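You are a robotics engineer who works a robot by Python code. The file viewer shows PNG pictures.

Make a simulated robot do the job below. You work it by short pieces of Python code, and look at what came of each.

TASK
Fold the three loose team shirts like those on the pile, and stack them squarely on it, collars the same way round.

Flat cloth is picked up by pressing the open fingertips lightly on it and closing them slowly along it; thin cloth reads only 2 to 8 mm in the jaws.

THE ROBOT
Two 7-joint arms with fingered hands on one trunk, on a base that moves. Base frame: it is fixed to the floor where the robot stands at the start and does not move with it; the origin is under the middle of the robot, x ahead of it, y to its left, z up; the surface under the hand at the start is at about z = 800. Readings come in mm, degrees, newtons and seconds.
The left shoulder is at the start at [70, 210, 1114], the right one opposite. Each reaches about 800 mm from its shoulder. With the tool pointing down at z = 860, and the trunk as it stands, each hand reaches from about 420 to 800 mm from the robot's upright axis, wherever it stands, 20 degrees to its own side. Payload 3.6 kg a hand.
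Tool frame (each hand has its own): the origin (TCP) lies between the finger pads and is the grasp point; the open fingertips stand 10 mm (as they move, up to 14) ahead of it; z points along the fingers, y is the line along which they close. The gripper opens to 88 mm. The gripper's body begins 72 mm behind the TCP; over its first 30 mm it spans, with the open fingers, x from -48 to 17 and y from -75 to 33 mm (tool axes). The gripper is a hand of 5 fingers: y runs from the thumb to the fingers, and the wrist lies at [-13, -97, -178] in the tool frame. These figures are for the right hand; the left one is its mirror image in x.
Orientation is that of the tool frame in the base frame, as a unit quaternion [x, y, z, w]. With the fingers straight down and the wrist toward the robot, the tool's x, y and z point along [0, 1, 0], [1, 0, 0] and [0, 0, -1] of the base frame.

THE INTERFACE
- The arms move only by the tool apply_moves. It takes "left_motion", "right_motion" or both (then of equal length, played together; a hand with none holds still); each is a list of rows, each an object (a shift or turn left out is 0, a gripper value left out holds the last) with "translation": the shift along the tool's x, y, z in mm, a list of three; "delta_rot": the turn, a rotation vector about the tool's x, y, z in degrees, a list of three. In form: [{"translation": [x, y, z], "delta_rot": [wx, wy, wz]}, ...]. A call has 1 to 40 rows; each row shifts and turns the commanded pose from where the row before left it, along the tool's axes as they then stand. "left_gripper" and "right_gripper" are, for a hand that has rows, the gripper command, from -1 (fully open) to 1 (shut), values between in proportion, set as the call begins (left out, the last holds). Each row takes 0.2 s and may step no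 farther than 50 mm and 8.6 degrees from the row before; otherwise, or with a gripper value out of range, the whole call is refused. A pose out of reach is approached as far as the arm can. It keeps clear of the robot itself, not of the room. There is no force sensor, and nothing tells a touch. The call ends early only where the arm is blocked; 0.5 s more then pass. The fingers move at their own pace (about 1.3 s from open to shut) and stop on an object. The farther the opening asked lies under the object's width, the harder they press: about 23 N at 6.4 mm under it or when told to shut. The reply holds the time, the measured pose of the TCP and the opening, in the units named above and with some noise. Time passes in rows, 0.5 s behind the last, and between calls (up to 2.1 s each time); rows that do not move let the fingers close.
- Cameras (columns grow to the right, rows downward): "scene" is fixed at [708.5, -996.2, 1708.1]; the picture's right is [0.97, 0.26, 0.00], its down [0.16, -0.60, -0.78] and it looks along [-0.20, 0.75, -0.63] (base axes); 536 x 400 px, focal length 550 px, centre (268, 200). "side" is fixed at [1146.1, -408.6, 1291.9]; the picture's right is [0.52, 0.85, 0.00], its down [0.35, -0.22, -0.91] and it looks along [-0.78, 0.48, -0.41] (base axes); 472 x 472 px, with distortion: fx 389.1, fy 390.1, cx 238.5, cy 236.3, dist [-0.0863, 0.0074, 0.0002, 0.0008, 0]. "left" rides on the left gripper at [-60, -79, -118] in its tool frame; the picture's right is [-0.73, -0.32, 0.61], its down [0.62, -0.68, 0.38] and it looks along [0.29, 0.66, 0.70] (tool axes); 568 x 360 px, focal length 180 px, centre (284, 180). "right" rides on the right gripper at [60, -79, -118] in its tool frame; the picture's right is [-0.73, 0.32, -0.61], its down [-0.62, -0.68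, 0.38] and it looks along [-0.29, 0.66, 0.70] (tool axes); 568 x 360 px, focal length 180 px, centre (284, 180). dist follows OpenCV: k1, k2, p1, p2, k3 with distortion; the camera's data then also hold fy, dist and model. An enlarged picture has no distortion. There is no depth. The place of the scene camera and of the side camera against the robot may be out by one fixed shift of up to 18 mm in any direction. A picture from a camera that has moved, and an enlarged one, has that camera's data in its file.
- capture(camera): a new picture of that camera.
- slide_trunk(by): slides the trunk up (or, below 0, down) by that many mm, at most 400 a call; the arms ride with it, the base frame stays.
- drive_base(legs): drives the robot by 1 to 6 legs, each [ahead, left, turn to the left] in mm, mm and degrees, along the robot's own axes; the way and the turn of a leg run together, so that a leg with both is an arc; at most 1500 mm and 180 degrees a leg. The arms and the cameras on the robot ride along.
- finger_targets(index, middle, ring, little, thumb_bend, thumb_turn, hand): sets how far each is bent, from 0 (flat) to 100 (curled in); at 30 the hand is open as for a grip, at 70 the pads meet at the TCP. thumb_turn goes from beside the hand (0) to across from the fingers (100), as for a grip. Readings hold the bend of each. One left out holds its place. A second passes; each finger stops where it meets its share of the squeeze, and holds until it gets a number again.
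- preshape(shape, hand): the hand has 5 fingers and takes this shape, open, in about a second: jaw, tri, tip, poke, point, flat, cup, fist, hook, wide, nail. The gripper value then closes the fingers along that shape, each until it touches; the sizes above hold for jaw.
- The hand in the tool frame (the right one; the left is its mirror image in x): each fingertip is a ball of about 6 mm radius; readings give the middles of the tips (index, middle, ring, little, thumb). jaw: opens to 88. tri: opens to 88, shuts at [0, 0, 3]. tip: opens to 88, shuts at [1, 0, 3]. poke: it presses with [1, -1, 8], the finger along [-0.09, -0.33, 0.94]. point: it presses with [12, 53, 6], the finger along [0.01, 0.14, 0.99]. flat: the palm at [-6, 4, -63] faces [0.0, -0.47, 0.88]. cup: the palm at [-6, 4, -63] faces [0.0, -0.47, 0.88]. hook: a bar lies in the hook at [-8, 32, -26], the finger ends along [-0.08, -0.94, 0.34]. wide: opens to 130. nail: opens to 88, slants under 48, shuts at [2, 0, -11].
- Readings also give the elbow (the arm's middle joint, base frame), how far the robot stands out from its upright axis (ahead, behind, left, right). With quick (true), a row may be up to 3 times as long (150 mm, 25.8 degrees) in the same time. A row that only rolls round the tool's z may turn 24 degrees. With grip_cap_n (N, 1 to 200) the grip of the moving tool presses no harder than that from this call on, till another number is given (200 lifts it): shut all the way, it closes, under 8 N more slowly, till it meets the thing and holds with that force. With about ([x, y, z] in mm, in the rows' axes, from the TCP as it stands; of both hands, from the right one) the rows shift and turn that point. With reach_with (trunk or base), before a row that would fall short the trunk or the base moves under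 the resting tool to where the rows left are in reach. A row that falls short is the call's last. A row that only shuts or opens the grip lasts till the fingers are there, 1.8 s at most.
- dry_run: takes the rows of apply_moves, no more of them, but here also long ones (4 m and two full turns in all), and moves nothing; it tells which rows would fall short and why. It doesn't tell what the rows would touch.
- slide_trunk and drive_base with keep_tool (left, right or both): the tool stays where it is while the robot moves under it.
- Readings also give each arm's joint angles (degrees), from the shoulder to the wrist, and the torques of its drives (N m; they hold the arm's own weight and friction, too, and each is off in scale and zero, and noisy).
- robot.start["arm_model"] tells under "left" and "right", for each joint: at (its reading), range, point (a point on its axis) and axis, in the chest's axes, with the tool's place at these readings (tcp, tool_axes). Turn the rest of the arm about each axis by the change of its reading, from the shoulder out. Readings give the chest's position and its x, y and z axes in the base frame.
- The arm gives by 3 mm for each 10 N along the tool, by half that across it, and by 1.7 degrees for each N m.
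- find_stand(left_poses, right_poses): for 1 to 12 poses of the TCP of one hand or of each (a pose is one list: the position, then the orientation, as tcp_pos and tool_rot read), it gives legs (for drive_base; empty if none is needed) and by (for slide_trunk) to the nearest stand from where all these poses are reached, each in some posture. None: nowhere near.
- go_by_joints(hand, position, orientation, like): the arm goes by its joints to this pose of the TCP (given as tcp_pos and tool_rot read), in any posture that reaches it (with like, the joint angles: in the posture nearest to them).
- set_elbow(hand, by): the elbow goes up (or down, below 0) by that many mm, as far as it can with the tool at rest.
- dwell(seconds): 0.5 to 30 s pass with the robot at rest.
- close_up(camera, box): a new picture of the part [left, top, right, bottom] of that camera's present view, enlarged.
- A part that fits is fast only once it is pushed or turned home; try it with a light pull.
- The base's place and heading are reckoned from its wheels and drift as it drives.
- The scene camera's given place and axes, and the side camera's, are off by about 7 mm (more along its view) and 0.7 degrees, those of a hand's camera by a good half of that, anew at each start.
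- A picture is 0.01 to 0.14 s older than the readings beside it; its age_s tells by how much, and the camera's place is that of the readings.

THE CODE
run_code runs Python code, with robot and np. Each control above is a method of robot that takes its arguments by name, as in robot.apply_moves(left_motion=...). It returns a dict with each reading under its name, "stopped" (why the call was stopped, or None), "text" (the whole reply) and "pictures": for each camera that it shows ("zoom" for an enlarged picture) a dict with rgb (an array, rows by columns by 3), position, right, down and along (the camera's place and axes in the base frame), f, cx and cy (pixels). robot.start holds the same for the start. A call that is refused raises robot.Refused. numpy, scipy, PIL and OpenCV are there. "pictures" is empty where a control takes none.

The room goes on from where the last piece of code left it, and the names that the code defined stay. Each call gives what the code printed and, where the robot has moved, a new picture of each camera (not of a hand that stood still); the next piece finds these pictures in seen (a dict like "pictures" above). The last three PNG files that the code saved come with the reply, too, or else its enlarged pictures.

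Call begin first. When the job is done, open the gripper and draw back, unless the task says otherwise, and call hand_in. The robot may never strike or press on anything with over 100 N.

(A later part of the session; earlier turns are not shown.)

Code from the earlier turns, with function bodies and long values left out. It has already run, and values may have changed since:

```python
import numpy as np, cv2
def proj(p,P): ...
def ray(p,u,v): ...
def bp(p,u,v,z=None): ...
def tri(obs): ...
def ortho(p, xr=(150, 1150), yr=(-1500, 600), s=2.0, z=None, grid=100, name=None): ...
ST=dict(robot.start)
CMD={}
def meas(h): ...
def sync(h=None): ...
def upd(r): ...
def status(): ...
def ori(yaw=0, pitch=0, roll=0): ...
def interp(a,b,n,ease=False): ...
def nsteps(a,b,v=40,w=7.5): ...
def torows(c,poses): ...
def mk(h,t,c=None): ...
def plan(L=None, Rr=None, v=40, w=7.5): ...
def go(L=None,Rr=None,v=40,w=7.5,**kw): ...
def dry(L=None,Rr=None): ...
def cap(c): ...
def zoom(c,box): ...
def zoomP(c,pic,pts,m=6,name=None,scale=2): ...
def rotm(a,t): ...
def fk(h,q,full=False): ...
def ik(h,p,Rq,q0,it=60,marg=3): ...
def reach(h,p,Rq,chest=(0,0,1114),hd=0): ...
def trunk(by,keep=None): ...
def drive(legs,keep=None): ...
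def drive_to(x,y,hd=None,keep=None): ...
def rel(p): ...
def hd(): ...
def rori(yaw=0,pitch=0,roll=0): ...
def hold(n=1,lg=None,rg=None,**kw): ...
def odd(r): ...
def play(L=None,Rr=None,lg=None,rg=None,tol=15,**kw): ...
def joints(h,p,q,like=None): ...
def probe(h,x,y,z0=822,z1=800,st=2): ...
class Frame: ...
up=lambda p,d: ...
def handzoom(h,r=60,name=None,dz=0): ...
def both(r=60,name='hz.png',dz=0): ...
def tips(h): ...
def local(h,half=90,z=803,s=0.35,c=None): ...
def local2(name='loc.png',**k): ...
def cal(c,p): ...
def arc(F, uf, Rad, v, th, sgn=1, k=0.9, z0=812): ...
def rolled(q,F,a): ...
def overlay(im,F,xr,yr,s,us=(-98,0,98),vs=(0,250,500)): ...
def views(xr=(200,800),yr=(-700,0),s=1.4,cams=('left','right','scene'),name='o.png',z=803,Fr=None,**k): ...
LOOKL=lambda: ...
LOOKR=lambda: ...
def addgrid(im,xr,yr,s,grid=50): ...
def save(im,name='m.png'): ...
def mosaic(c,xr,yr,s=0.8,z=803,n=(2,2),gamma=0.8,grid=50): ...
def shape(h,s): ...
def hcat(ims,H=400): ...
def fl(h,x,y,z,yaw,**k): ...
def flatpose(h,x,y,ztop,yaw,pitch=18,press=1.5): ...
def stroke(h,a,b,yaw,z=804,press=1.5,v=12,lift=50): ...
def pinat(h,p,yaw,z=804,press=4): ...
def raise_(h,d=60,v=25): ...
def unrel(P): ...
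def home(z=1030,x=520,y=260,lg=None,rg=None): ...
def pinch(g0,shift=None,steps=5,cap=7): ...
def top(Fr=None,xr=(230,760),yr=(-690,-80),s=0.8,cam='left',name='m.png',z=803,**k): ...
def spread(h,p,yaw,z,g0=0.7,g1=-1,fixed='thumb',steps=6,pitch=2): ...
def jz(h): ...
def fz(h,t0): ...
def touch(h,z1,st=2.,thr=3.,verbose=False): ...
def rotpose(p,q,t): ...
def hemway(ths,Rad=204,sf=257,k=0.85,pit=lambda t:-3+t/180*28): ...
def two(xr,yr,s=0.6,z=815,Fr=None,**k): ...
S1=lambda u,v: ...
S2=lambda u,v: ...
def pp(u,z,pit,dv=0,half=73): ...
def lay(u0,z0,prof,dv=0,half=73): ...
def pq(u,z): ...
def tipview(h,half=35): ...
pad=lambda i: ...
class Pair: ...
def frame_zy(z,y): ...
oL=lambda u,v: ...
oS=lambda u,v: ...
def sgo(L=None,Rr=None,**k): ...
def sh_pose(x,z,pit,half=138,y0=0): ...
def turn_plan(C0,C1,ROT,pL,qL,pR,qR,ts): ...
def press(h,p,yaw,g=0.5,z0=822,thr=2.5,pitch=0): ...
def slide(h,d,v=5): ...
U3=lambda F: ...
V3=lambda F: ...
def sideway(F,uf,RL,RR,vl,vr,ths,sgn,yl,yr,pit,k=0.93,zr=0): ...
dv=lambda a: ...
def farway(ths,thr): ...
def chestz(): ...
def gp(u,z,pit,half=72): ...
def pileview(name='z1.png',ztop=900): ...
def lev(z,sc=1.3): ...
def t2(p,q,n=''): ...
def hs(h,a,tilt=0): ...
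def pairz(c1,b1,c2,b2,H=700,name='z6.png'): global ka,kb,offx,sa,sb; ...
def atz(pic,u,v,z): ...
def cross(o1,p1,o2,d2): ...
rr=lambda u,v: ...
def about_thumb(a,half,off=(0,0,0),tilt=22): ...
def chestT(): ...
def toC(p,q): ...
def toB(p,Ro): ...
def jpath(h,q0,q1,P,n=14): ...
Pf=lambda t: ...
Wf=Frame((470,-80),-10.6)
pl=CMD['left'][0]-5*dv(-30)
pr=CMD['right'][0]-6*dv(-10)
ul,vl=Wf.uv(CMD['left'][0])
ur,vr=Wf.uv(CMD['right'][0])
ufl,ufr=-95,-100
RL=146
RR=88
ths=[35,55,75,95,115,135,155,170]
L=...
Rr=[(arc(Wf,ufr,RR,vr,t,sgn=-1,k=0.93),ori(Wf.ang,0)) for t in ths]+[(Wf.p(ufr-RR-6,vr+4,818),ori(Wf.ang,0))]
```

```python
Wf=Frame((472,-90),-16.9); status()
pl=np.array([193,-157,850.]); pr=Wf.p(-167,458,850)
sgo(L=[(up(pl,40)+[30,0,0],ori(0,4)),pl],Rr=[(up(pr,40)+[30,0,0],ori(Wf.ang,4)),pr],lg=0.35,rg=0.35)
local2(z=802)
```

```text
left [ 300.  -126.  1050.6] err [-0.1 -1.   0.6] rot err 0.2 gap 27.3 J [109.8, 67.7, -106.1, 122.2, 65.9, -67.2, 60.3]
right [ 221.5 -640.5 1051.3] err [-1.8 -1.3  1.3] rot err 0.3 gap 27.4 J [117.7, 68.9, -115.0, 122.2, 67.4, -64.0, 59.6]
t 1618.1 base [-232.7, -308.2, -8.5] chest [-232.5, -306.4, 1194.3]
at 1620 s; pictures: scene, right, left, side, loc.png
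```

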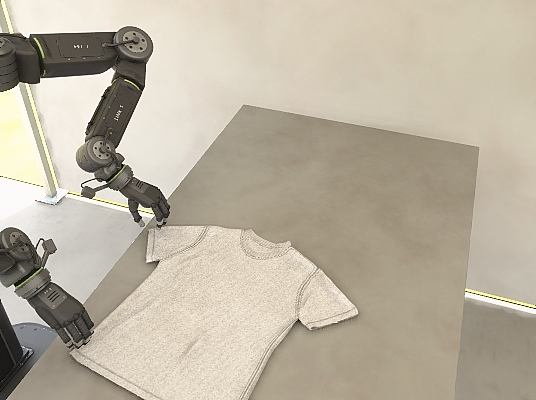

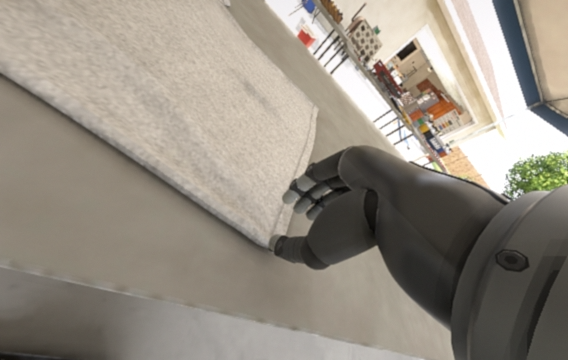

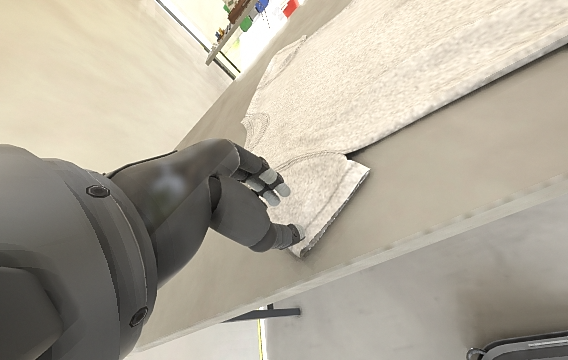

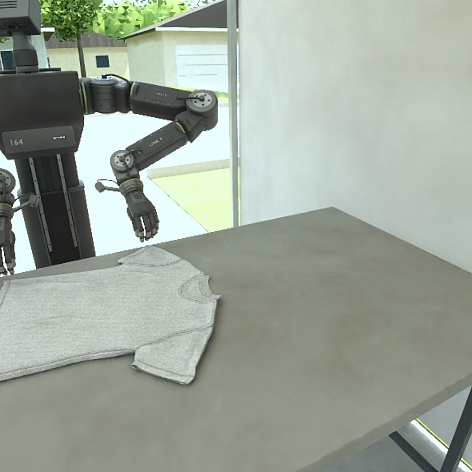

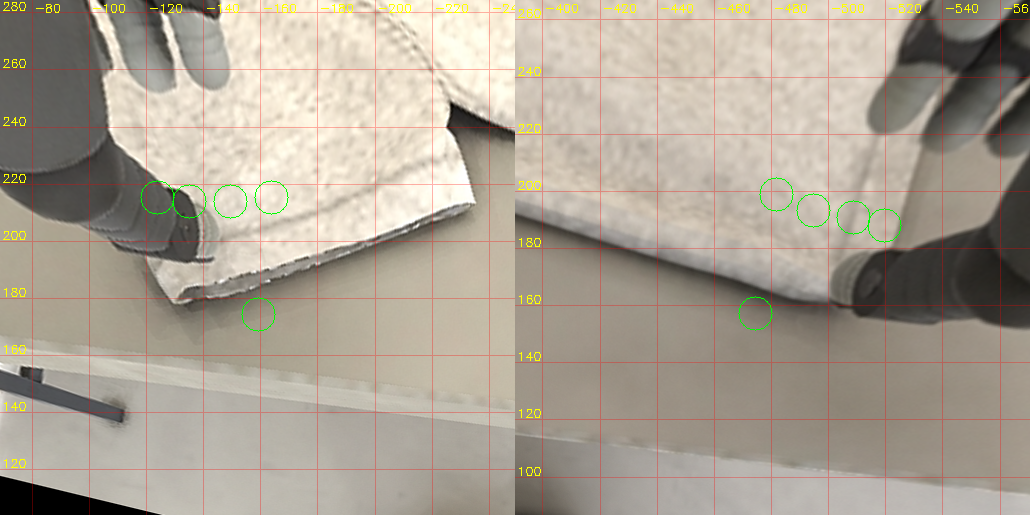

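```python
ref=ortho(cal('scene',cap('scene')),(130,760),(-620,-20),s=1.0,z=803,grid=0)
pl=CMD['left'][0]+[-1,0,0]; pr=CMD['right'][0]+[-1,1,0]
pl[2]=pr[2]=825; go(L=[pl],Rr=[pr]); pl[2]=pr[2]=809.5; go(L=[pl],Rr=[pr],v=8)
pinch({'left':0.35,'right':0.35},{'left':14*dv(0),'right':14*dv(Wf.ang)},steps=5,cap=10)
go(L=[CMD['left'][0]+[0,0,20]],Rr=[CMD['right'][0]+[0,0,12]],v=10)
print(ST['left_finger_gap'],ST['right_finger_gap'],Wf.uv(CMD['left'][0]),Wf.uv(CMD['right'][0]))
def shiftview(ref,name='d.png'):
    now=ortho(cal('scene',cap('scene')),(130,760),(-620,-20),s=1.0,z=803,grid=0)
    g=lambda a:np.clip((cv2.cvtColor(a,cv2.COLOR_RGB2GRAY).astype(float)-90)*2,0,255).astype(np.uint8)
    save(addgrid(np.dstack([g(ref),g(now),g(now)]),(130,760),(-620,-20),1.0,100),name)
shiftview(ref)
```

```text
{'left': 6.7, 'right': 7.0}
6.6 5.9 [-235.03536639  141.43329363] [-154.24751578  457.33388861]
at 1628 s; pictures: scene, right, left, side, d.png
```

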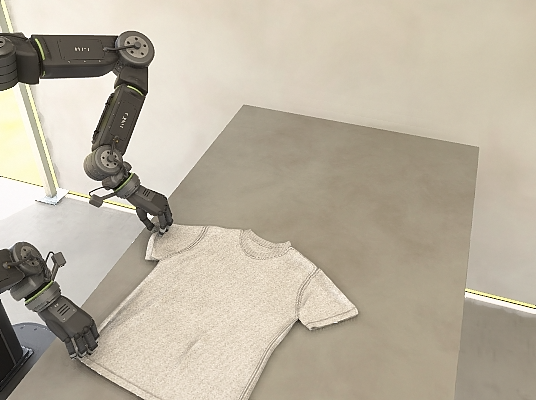

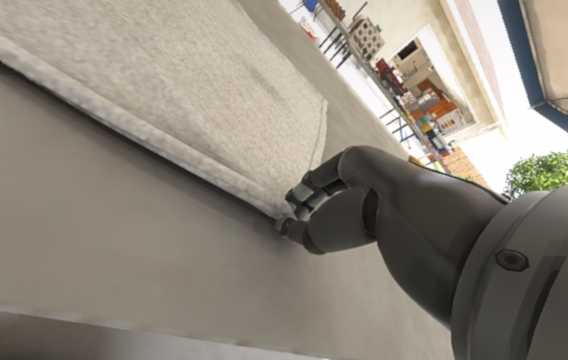

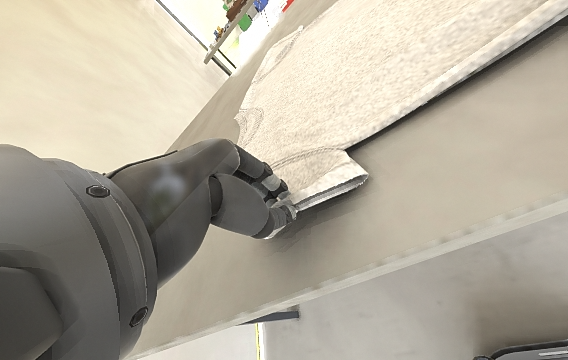

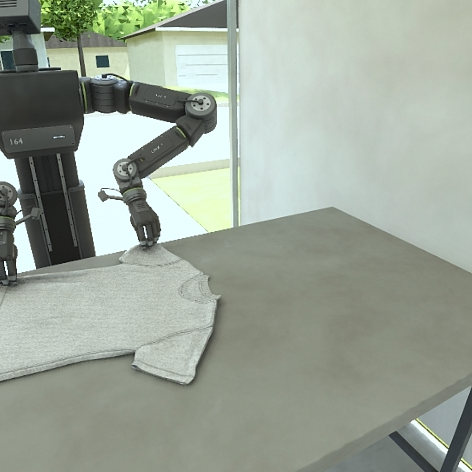

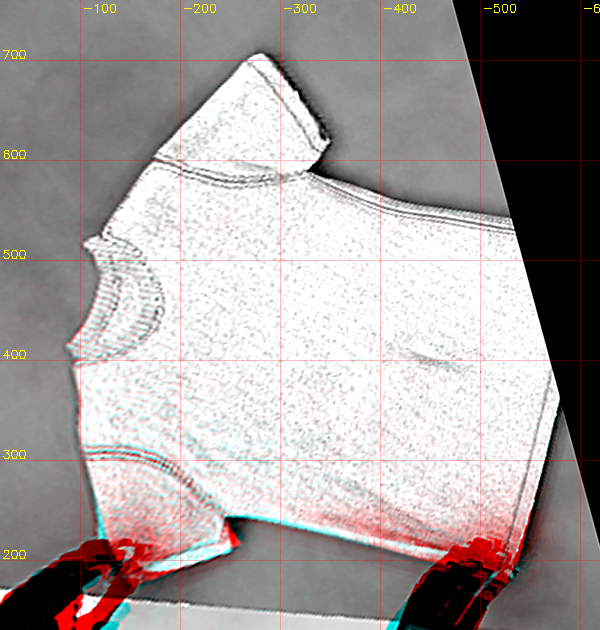

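```python
ul,vl=Wf.uv(CMD['left'][0]); ur,vr=Wf.uv(CMD['right'][0])
ufl,ufr=-107,-104; RL=abs(ul-ufl); RR=abs(ur-ufr)
ths=[25,45,65,85,105,125,145,160]
L=[(arc(Wf,ufl,RL,vl-3*min(1,t/60),t,sgn=1,k=0.95),ori(Wf.ang+17*np.cos(np.radians(t)),4+t/180*10)) for t in ths]+[(Wf.p(ufl+RL-1,vl-3,832),ori(Wf.ang-17,15))]
Rr=[(up(arc(Wf,ufr,RR,vr+3*min(1,t/60),t,sgn=1,k=0.95),8*t/180),ori(Wf.ang,4+t/180*10)) for t in ths]+[(Wf.p(ufr+RR,vr+3,826),ori(Wf.ang,15))]
sgo(L[:4],Rr[:4],v=22); drive([[60,0,0]],keep='both'); sgo(L[4:],Rr[4:],v=20)
print(ST['left_finger_gap'],ST['right_finger_gap'])
two((200,720),(-640,-20),s=0.9,z=806,Fr=Wf,us=(-98,0,98),vs=(0,257,480))
P1=Pair([70,200,380,400],[0,240,240,410],H=560,name='z1.png')
```

```text
6.6 5.7
at 1636 s; pictures: scene, right, left, side, m.png, z1.png
```

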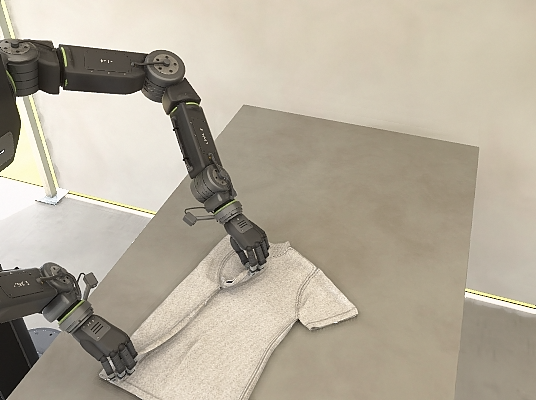

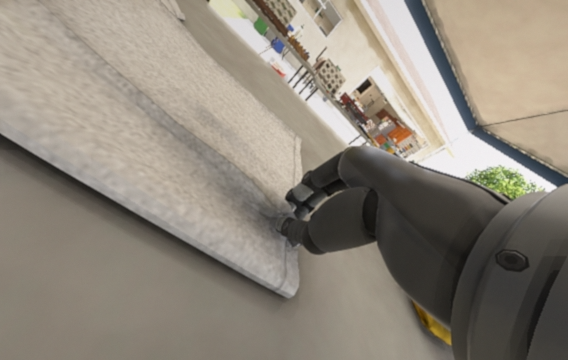

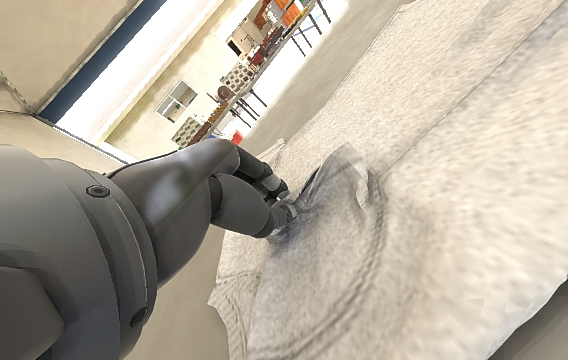

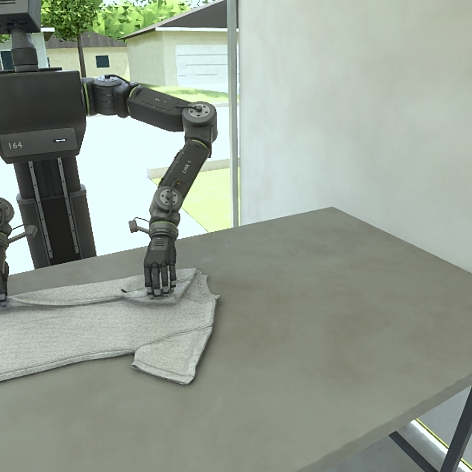

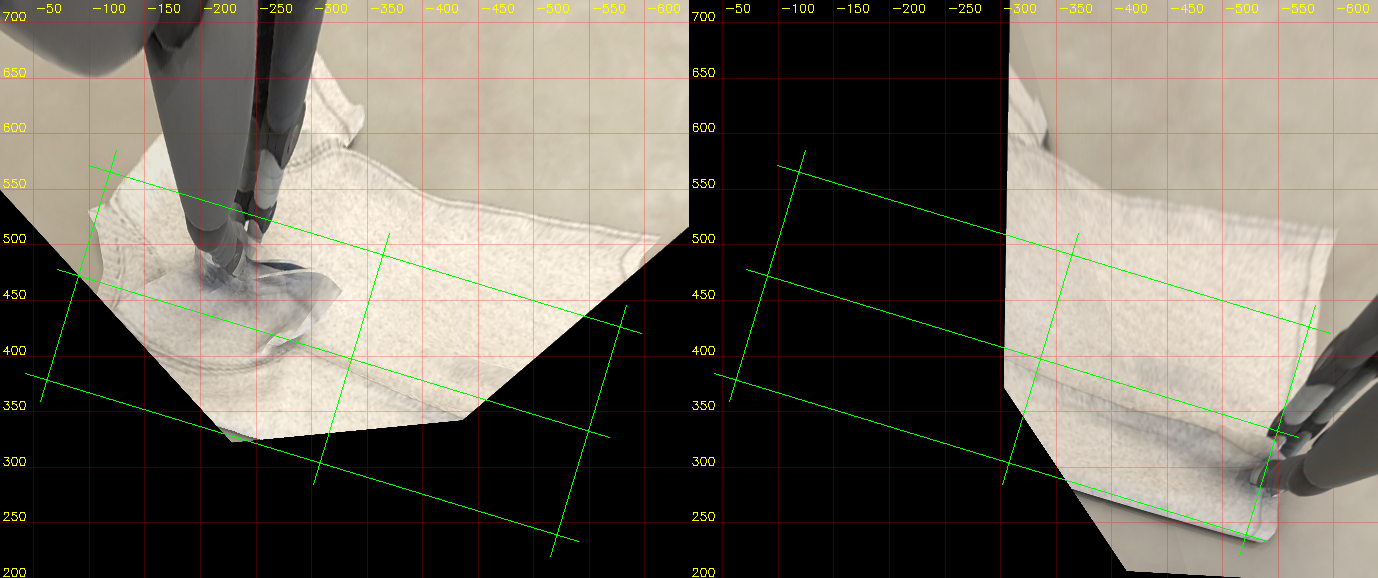

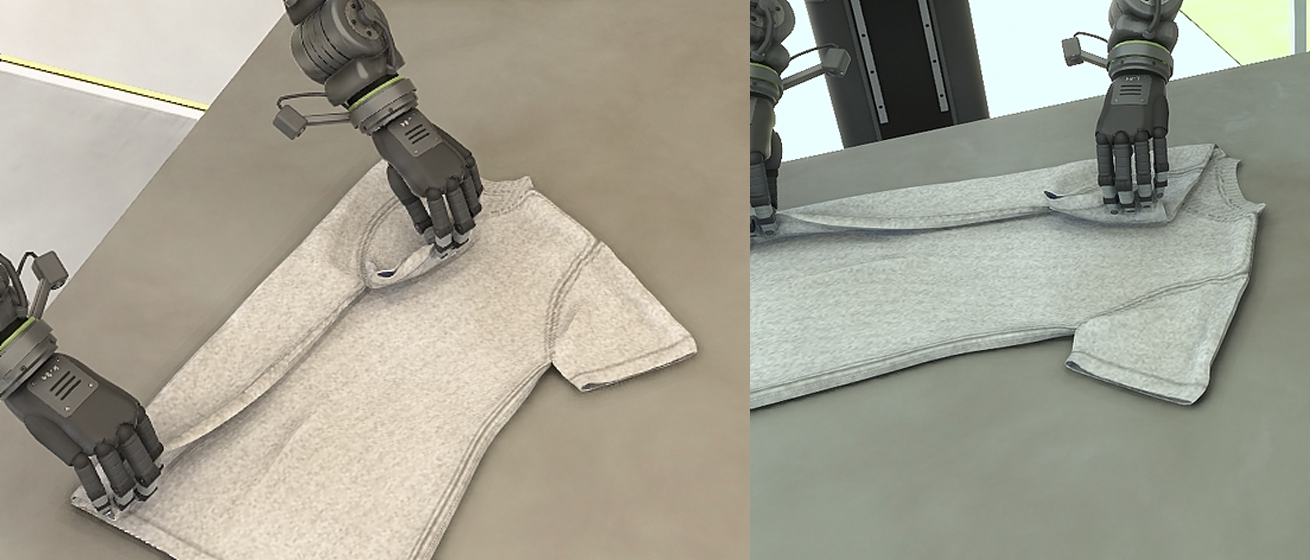

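```python
import inspect
status()
print(ufl,ufr,RL,RR,vl,vr)
print(CMD)
```

```text
left [ 452.8 -227.5  831.3] err [ 1.9  0.8 -0.7] rot err 0.4 gap 6.6 J [74.3, 46.0, -107.2, 88.4, 22.1, -20.3, 68.0]
right [ 287.1 -514.1  825.8] err [ 0.4  0.7 -0.2] rot err 0.3 gap 5.7 J [89.6, 28.4, -136.7, 116.9, 13.0, -77.3, 132.0]
t 1635.9 base [-172.5, -314.9, -8.3] chest [-172.8, -314.5, 1194.9]
-107 -104 128.03536638824065 50.24751577765579 141.43329362899485 457.3338886095407
{'left': (array([ 450.9272486 , -228.27918079,  832.        ]), Rotation.from_matrix(array([[ 0.55774511,  0.8017303 ,  0.21482299],
                            [ 0.83001229, -0.53874041, -0.14435506],
                            [ 0.        ,  0.25881905, -0.96592583]]))), 'right': (array([ 286.74882171, -514.82775275,  826.        ]), Rotation.from_matrix(array([[ 2.90702194e-01,  9.24210952e-01,  2.47641578e-01],
                            [ 9.56813584e-01, -2.80796757e-01, -7.52392642e-02],
                            [-5.55111512e-17,  2.58819045e-01, -9.65925826e-01]])))}
at 1636 s; pictures: none, as the robot has not moved
```

```python
hold(4,lg=0.3,rg=0.3)
qL=CMD['left'][1]; qR=CMD['right'][1]
go((Wf.p(ufl+RL+55,vl-3,830),qL),(Wf.p(ufr+RR+42,vr+3,826),qR),v=10)
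go((CMD['left'][0]+[0,0,70],qL),(CMD['right'][0]+[0,0,70],qR),v=25)
home(z=1040,x=500,y=260)
status()
two((200,760),(-720,220),s=0.7,z=812,Fr=Wf,us=(-100,0,100),vs=(0,250,487))
```

```text
Traceback (most recent call last):
  File "code251", line 3, in <module>
    go((Wf.p(ufl+RL+55,vl-3,830),qL),(Wf.p(ufr+RR+42,vr+3,826),qR),v=10)
    ~~^^^^^^^^^^^^^^^^^^^^^^^^^^^^^^^^^^^^^^^^^^^^^^^^^^^^^^^^^^^^^^^^^^
  File "code3", line 71, in go
    PL,PR=plan(L,Rr,v,w); return play(PL,PR,**kw)
          ~~~~^^^^^^^^^^
  File "code3", line 65, in plan
    if L is not None: tl=mk('left',L[i],cl); k=max(k,nsteps(cl,tl,v,w))
                         ~~^^^^^^^^^^^^^^^^
  File "code3", line 58, in mk
    return (np.array(t,float),c[1])
            ~~~~~~~~^^^^^^^^^
ValueError: setting an array element with a sequence.
at 1638 s; pictures: scene, right, left, side
```

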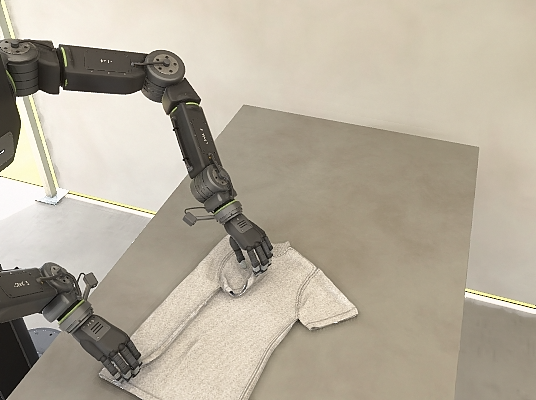

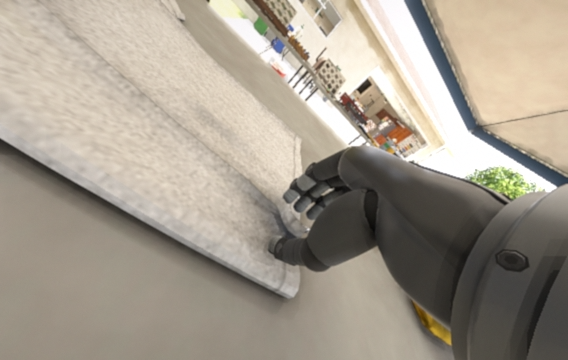

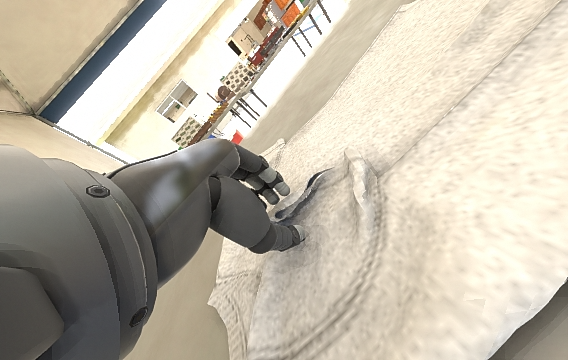

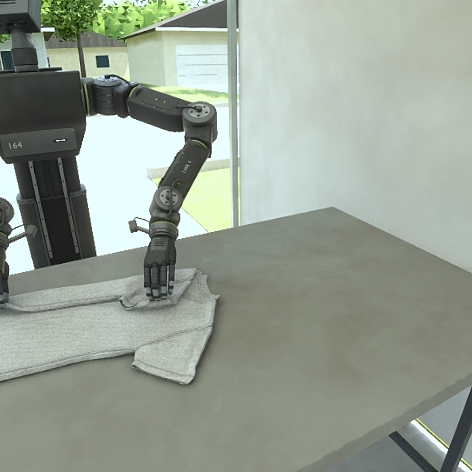

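```python
qL=CMD['left'][1]; qR=CMD['right'][1]
go([(Wf.p(ufl+RL+55,vl-3,830),qL)],[(Wf.p(ufr+RR+42,vr+3,826),qR)],v=10)
go([(CMD['left'][0]+[0,0,70],qL)],[(CMD['right'][0]+[0,0,70],qR)],v=25)
home(z=1040,x=500,y=260)
status()
two((200,760),(-720,220),s=0.7,z=812,Fr=Wf,us=(-100,0,100),vs=(0,250,487))
```

```text
left [ 359.7 -130.6 1040.3] err [ 0.  -0.8  0.3] rot err 0.3 gap 31.7 J [122.9, 65.5, -124.3, 122.4, 65.5, -59.8, 64.0]
right [ 284.6 -644.  1039.5] err [-0.   0.4 -0.5] rot err 0.2 gap 30.7 J [121.4, 66.6, -122.6, 122.5, 65.4, -60.2, 63.3]
t 1642.6 base [-172.5, -314.8, -8.3] chest [-172.7, -315.7, 1197.7]
at 1643 s; pictures: scene, right, left, side
```

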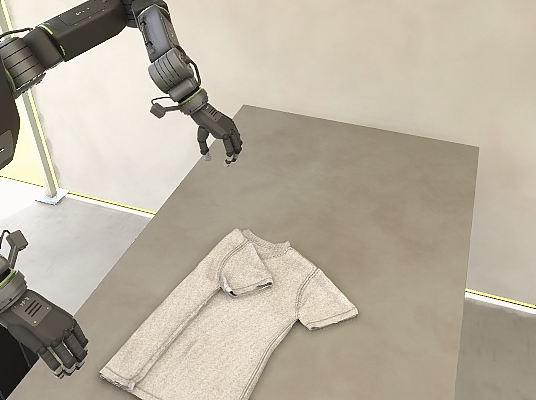

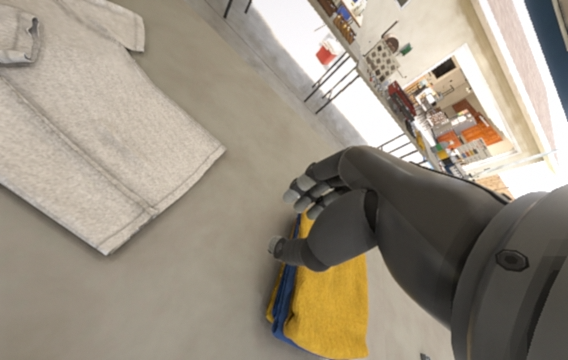

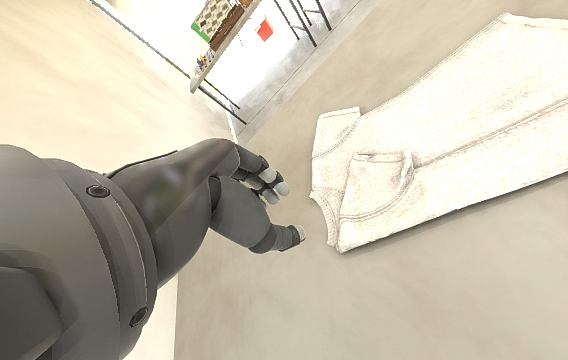

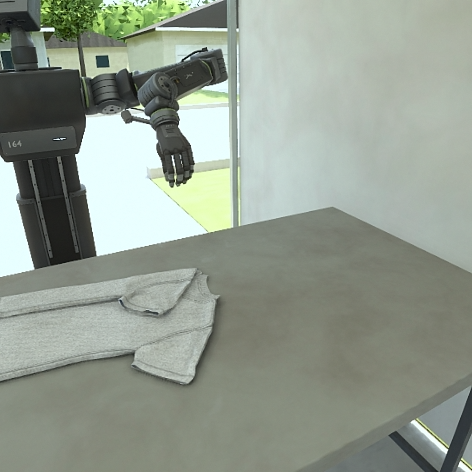

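```python
r=two((200,760),(-720,20),s=0.7,z=812,Fr=Wf,us=(-100,0,100),vs=(0,250,487))
print(type(r))
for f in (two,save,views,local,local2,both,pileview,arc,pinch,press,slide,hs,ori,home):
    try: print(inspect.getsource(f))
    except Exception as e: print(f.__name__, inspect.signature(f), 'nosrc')
```

```text
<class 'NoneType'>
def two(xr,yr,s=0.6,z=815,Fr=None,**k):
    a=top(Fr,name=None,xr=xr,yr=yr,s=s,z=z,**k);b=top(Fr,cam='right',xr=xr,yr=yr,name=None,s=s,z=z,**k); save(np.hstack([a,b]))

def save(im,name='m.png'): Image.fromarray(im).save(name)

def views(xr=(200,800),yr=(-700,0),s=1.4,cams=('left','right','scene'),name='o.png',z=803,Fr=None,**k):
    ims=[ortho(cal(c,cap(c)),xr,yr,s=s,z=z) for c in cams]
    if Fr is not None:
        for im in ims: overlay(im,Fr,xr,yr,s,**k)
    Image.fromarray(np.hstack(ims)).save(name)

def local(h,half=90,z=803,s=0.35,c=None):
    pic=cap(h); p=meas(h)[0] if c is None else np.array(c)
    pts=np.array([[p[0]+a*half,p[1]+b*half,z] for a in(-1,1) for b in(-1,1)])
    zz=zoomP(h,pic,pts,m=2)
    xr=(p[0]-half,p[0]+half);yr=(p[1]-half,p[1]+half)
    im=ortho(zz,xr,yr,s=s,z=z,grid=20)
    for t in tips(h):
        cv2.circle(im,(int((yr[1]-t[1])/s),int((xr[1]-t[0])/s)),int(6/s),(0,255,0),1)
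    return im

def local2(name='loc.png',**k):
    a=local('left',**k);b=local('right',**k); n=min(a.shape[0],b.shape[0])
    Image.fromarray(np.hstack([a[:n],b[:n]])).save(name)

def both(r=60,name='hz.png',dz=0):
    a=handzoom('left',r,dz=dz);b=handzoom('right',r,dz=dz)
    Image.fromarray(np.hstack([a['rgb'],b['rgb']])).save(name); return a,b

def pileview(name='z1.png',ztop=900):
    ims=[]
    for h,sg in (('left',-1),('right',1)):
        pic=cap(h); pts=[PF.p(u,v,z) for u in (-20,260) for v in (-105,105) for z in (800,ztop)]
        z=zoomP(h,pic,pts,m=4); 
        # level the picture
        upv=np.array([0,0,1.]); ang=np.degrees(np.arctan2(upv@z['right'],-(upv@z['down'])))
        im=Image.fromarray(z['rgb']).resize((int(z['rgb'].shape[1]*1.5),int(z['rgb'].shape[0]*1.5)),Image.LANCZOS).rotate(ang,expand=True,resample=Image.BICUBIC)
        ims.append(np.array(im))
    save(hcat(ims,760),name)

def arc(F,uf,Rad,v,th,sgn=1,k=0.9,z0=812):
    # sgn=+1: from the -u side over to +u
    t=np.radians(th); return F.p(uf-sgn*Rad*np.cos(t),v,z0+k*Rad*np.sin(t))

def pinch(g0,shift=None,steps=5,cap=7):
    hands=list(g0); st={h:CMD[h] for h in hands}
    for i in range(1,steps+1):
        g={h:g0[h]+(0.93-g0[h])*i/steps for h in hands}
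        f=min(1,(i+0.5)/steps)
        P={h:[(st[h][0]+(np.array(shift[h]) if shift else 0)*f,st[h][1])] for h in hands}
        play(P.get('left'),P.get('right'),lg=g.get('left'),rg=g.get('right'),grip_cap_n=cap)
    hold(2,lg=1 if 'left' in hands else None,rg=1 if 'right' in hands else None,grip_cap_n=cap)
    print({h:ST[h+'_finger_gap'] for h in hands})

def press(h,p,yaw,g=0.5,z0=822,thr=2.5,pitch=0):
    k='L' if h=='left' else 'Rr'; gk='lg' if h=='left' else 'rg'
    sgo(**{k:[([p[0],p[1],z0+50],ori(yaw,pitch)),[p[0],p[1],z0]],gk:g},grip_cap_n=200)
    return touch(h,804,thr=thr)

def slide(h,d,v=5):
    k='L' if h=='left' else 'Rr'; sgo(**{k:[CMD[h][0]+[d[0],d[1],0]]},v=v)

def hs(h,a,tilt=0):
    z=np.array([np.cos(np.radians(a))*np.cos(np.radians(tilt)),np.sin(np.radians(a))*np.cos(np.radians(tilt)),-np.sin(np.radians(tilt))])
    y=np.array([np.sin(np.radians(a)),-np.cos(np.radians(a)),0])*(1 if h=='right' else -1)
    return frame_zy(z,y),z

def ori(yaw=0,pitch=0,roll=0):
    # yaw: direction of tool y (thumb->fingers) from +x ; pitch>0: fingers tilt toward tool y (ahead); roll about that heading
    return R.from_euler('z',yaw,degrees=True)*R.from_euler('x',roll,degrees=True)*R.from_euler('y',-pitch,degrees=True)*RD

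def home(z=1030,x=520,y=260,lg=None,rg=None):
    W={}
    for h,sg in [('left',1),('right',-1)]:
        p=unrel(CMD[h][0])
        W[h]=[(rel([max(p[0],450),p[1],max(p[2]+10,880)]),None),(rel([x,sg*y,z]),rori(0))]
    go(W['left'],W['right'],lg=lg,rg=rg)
at 1643 s; pictures: none, as the robot has not moved
```

View /workdir/runs/start0/m.png

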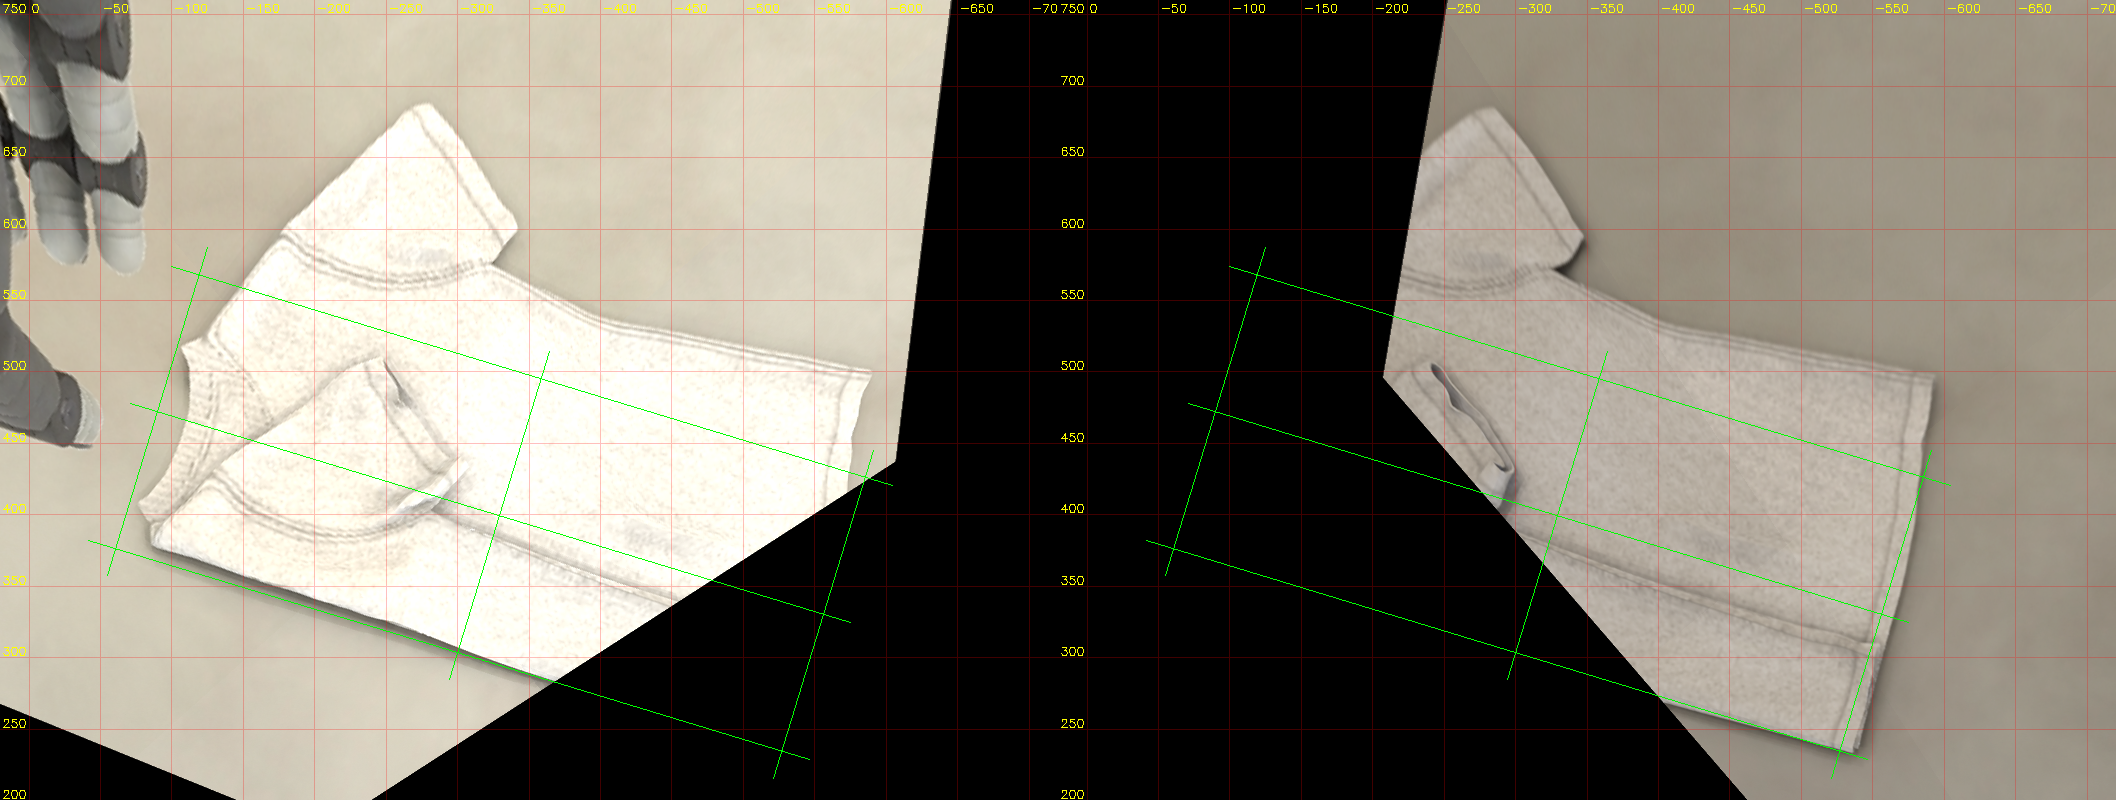

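```python
drive_to(-62,-335)
trunk(1132-chestz())
status()
qL=ori(-31,-3); qR=ori(-17,0)
pL=np.array([672,-276,870.]); pR=np.array([484,-566,870.])
sgo(L=[(pL+[-60,0,60],qL),(pL,qL)],Rr=[(pR+[0,0,60],qR),(pR,qR)],lg=0.25,rg=0.25,grip_cap_n=200)
status()
local2(z=805)
```

```text
left [ 472.1 -149.4  973.4] err [0. 0. 0.] rot err 0.0 gap 31.7 J [123.1, 65.4, -124.6, 122.3, 65.5, -59.6, 64.1]
right [ 395.8 -663.5  974.6] err [0. 0. 0.] rot err 0.0 gap 30.7 J [121.5, 66.6, -122.7, 122.5, 65.3, -60.1, 63.3]
t 1646.1 base [-64.2, -335.8, -7.8] chest [-61.3, -335.7, 1132.5]
left [ 671.  -276.8  872.8] err [-1.  -0.8  2.8] rot err 0.3 gap 33.5 J [88.7, 20.7, -107.0, 44.8, 101.6, -42.7, 0.2]
right [ 484.4 -568.2  869. ] err [ 0.4 -2.2 -1. ] rot err 0.1 gap 32.0 J [102.2, 36.6, -121.7, 103.4, 52.6, -58.9, 92.6]
t 1648.4 base [-64.2, -335.8, -7.8] chest [-59.4, -335.6, 1131.9]
at 1648 s; pictures: scene, right, left, side, loc.png
```

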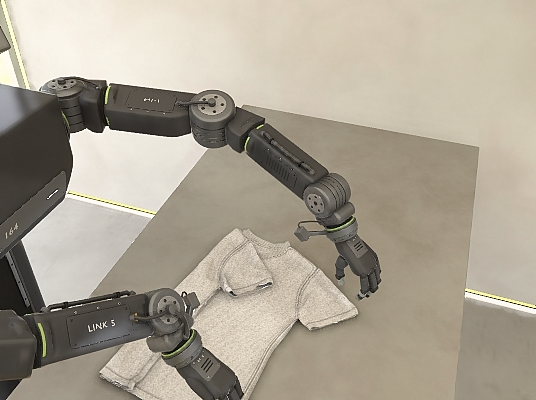

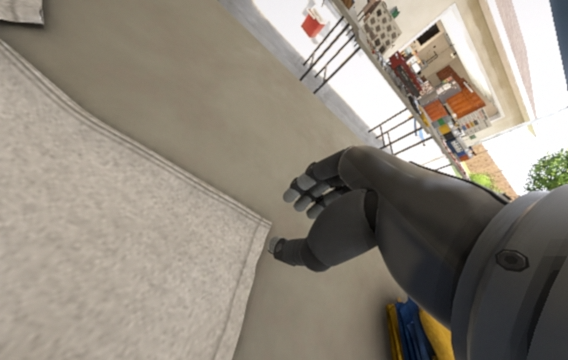

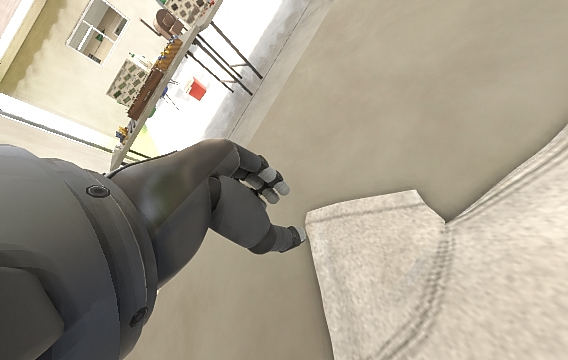

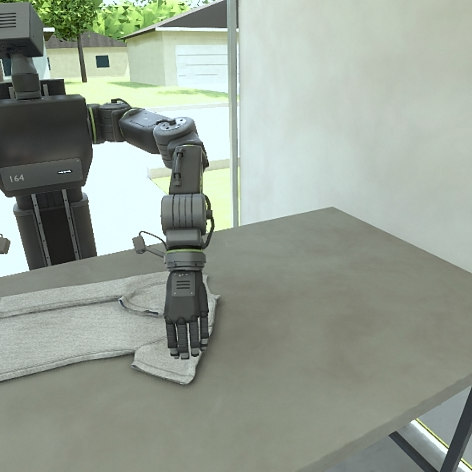

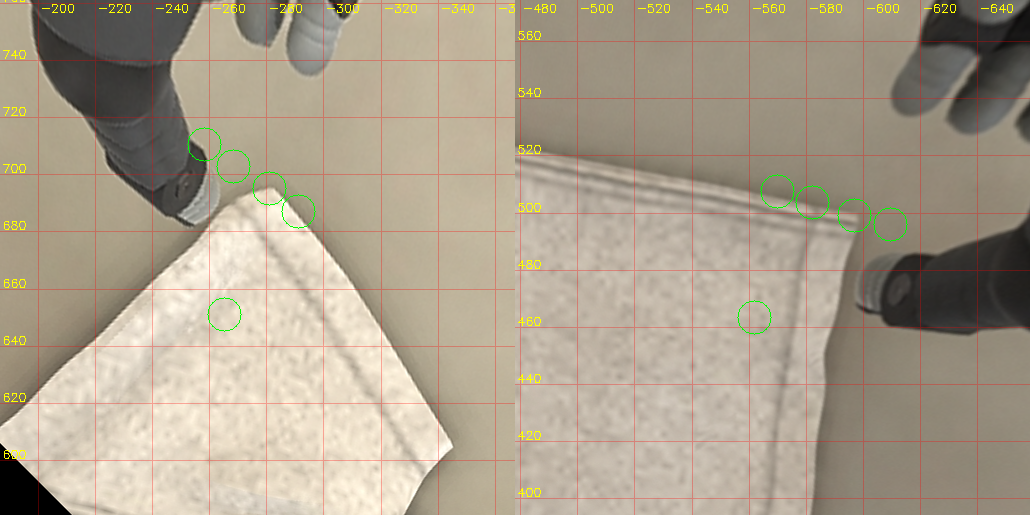

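```python
pL=np.array([666,-290,830.]); pR=np.array([488,-559,830.])
sgo(L=[pL],Rr=[pR],v=20)
sgo(L=[[pL[0],pL[1],813]],Rr=[[pR[0],pR[1],813]],v=6)
sgo(L=[[pL[0],pL[1],809.3]],Rr=[[pR[0],pR[1],809.3]],v=2)
status()
local2(z=805)
```

```text
left [ 664.9 -289.7  811.8] err [-1.1  0.3  2.5] rot err 0.3 gap 33.8 J [81.8, 16.2, -107.9, 38.5, 102.1, -37.0, -1.6]
right [ 489.6 -559.3  812.3] err [ 1.6 -0.3  3. ] rot err 0.3 gap 30.8 J [94.1, 32.6, -122.7, 97.2, 45.9, -55.6, 97.0]
t 1652.4 base [-64.2, -335.8, -7.8] chest [-61.5, -335.6, 1135.1]
at 1652 s; pictures: scene, right, left, side, loc.png
```

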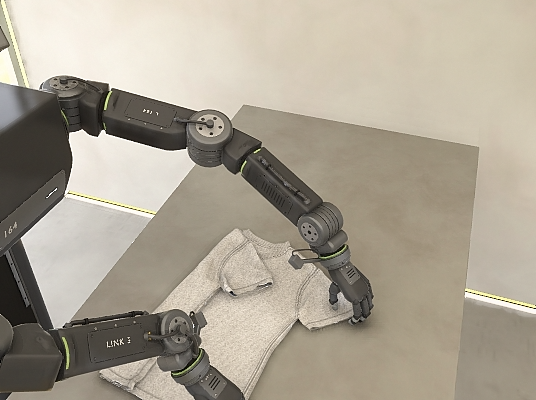

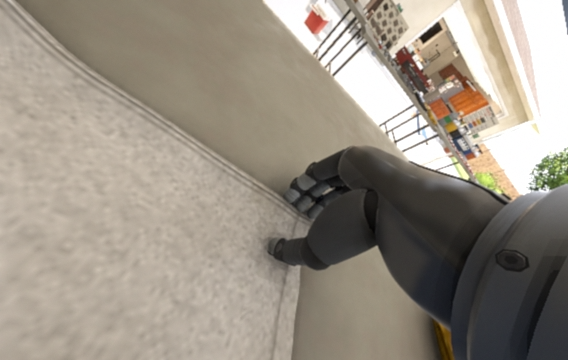

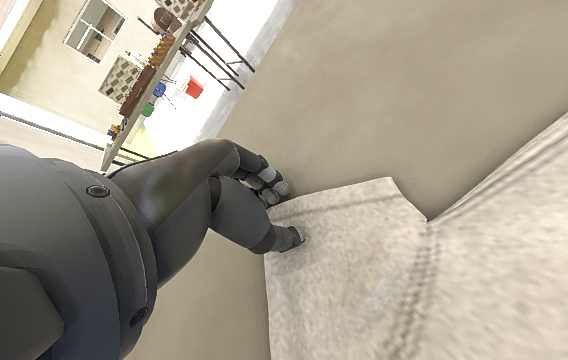

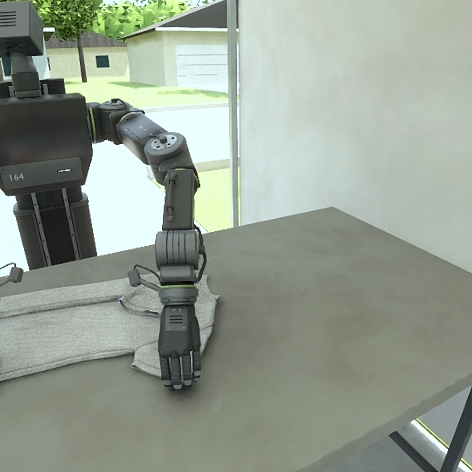

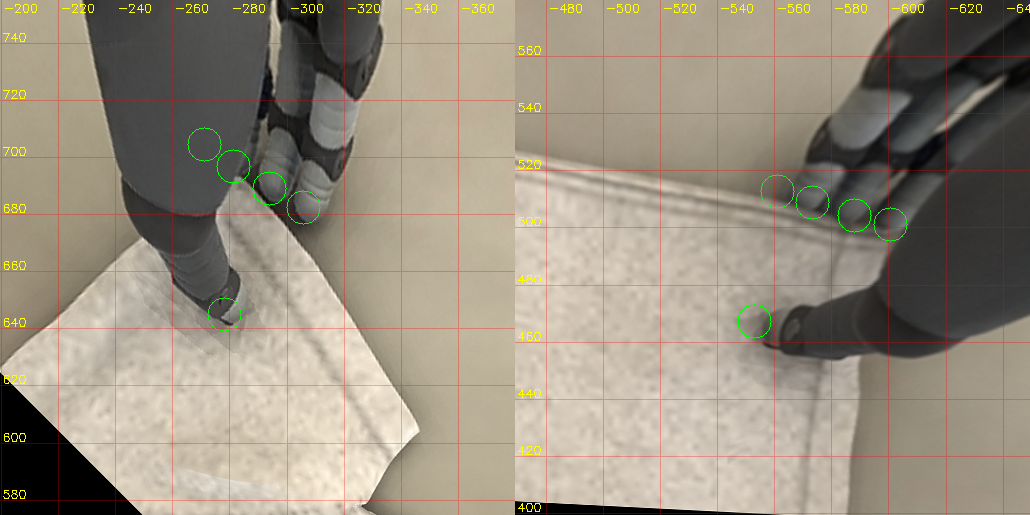

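```python
pinch({'left':0.25,'right':0.25},{'left':-15*dv(-31),'right':-15*dv(-17)},steps=5,cap=11)
print(Wf.uv(CMD['left'][0]),Wf.uv(CMD['right'][0]))
sgo(L=[CMD['left'][0]+[-2,0,22]],Rr=[CMD['right'][0]+[-3,1,16]],v=6)
status()
both(70)
```

```text
{'left': 7.6, 'right': 5.7}
[229.2141938  131.31226608] [136.64836899 444.0681559 ]
left [ 652.5 -282.4  832.3] err [ 1.4 -0.1  1. ] rot err 0.3 gap 7.5 J [86.5, 22.6, -110.8, 51.6, 96.8, -36.7, 7.9]
right [ 472.2 -552.8  824.4] err [ 1.5  0.8 -0.9] rot err 0.2 gap 2.5 J [95.6, 34.6, -121.8, 103.3, 44.9, -59.5, 98.9]
t 1659.6 base [-64.2, -335.8, -7.8] chest [-60.0, -335.0, 1134.5]
at 1660 s; pictures: scene, right, left, side, hz.png
```

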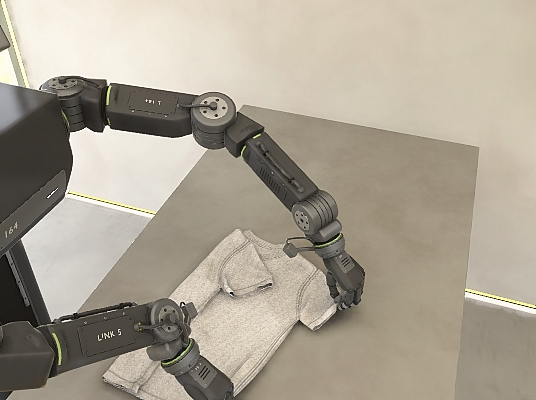

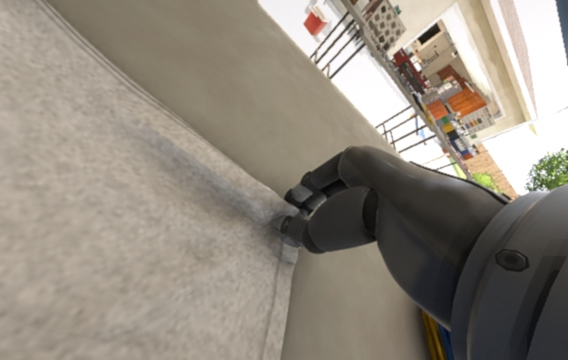

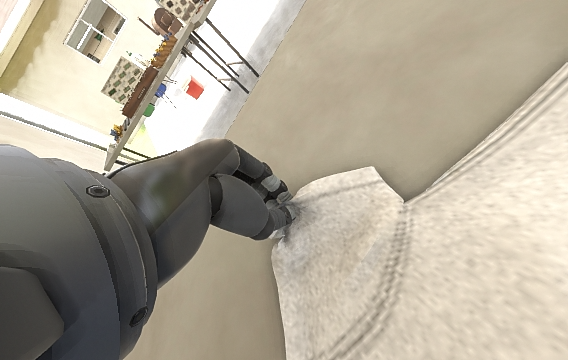

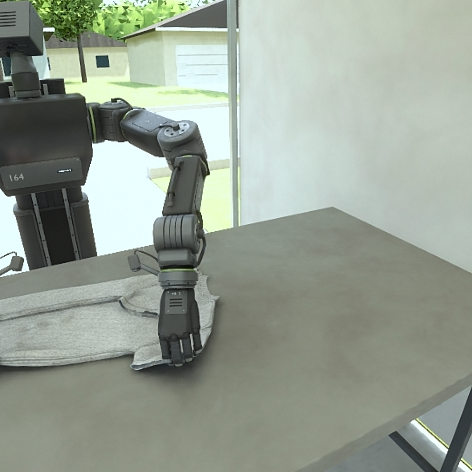

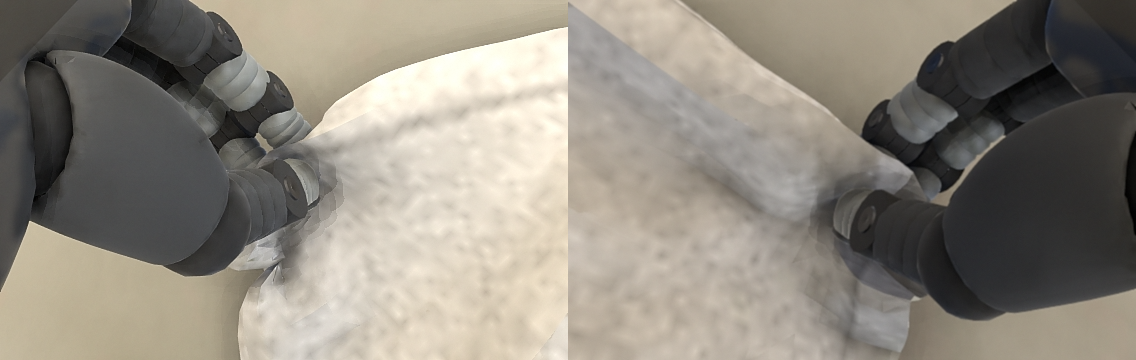

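```python
ufl,ufr=94,108
RL,RR=229.2-ufl+3,136.6-ufr+6
vl,vr=131.3,444.0
def fw(ths,dvl=0,dvr=0):
    L=[(arc(Wf,ufl,RL,vl+dvl,t,-1,0.93,814),ori(-31+ (14*min(t,120)/120),-3)) for t in ths]
    Rr=[(arc(Wf,ufr,RR,vr+dvr,t,-1,0.93,818),ori(-17,0)) for t in ths]
    return L,Rr
L,Rr=fw([20,35,50,65,80,95])
sgo(L=L,Rr=Rr,v=14)
status()
both(80)
```

```text
left [ 511.6 -239.4  942. ] err [-0.6  0.1 -0. ] rot err 0.5 gap 7.5 J [115.8, 46.2, -124.3, 108.1, 71.9, -48.2, 58.8]
right [ 446.1 -546.6  847.5] err [ 2.7 -1.3 -2.6] rot err 0.2 gap 2.5 J [100.4, 36.7, -122.6, 111.7, 46.4, -63.5, 101.6]
t 1663.5 base [-64.2, -335.8, -7.8] chest [-61.1, -335.9, 1131.3]
at 1664 s; pictures: scene, right, left, side, hz.png
```

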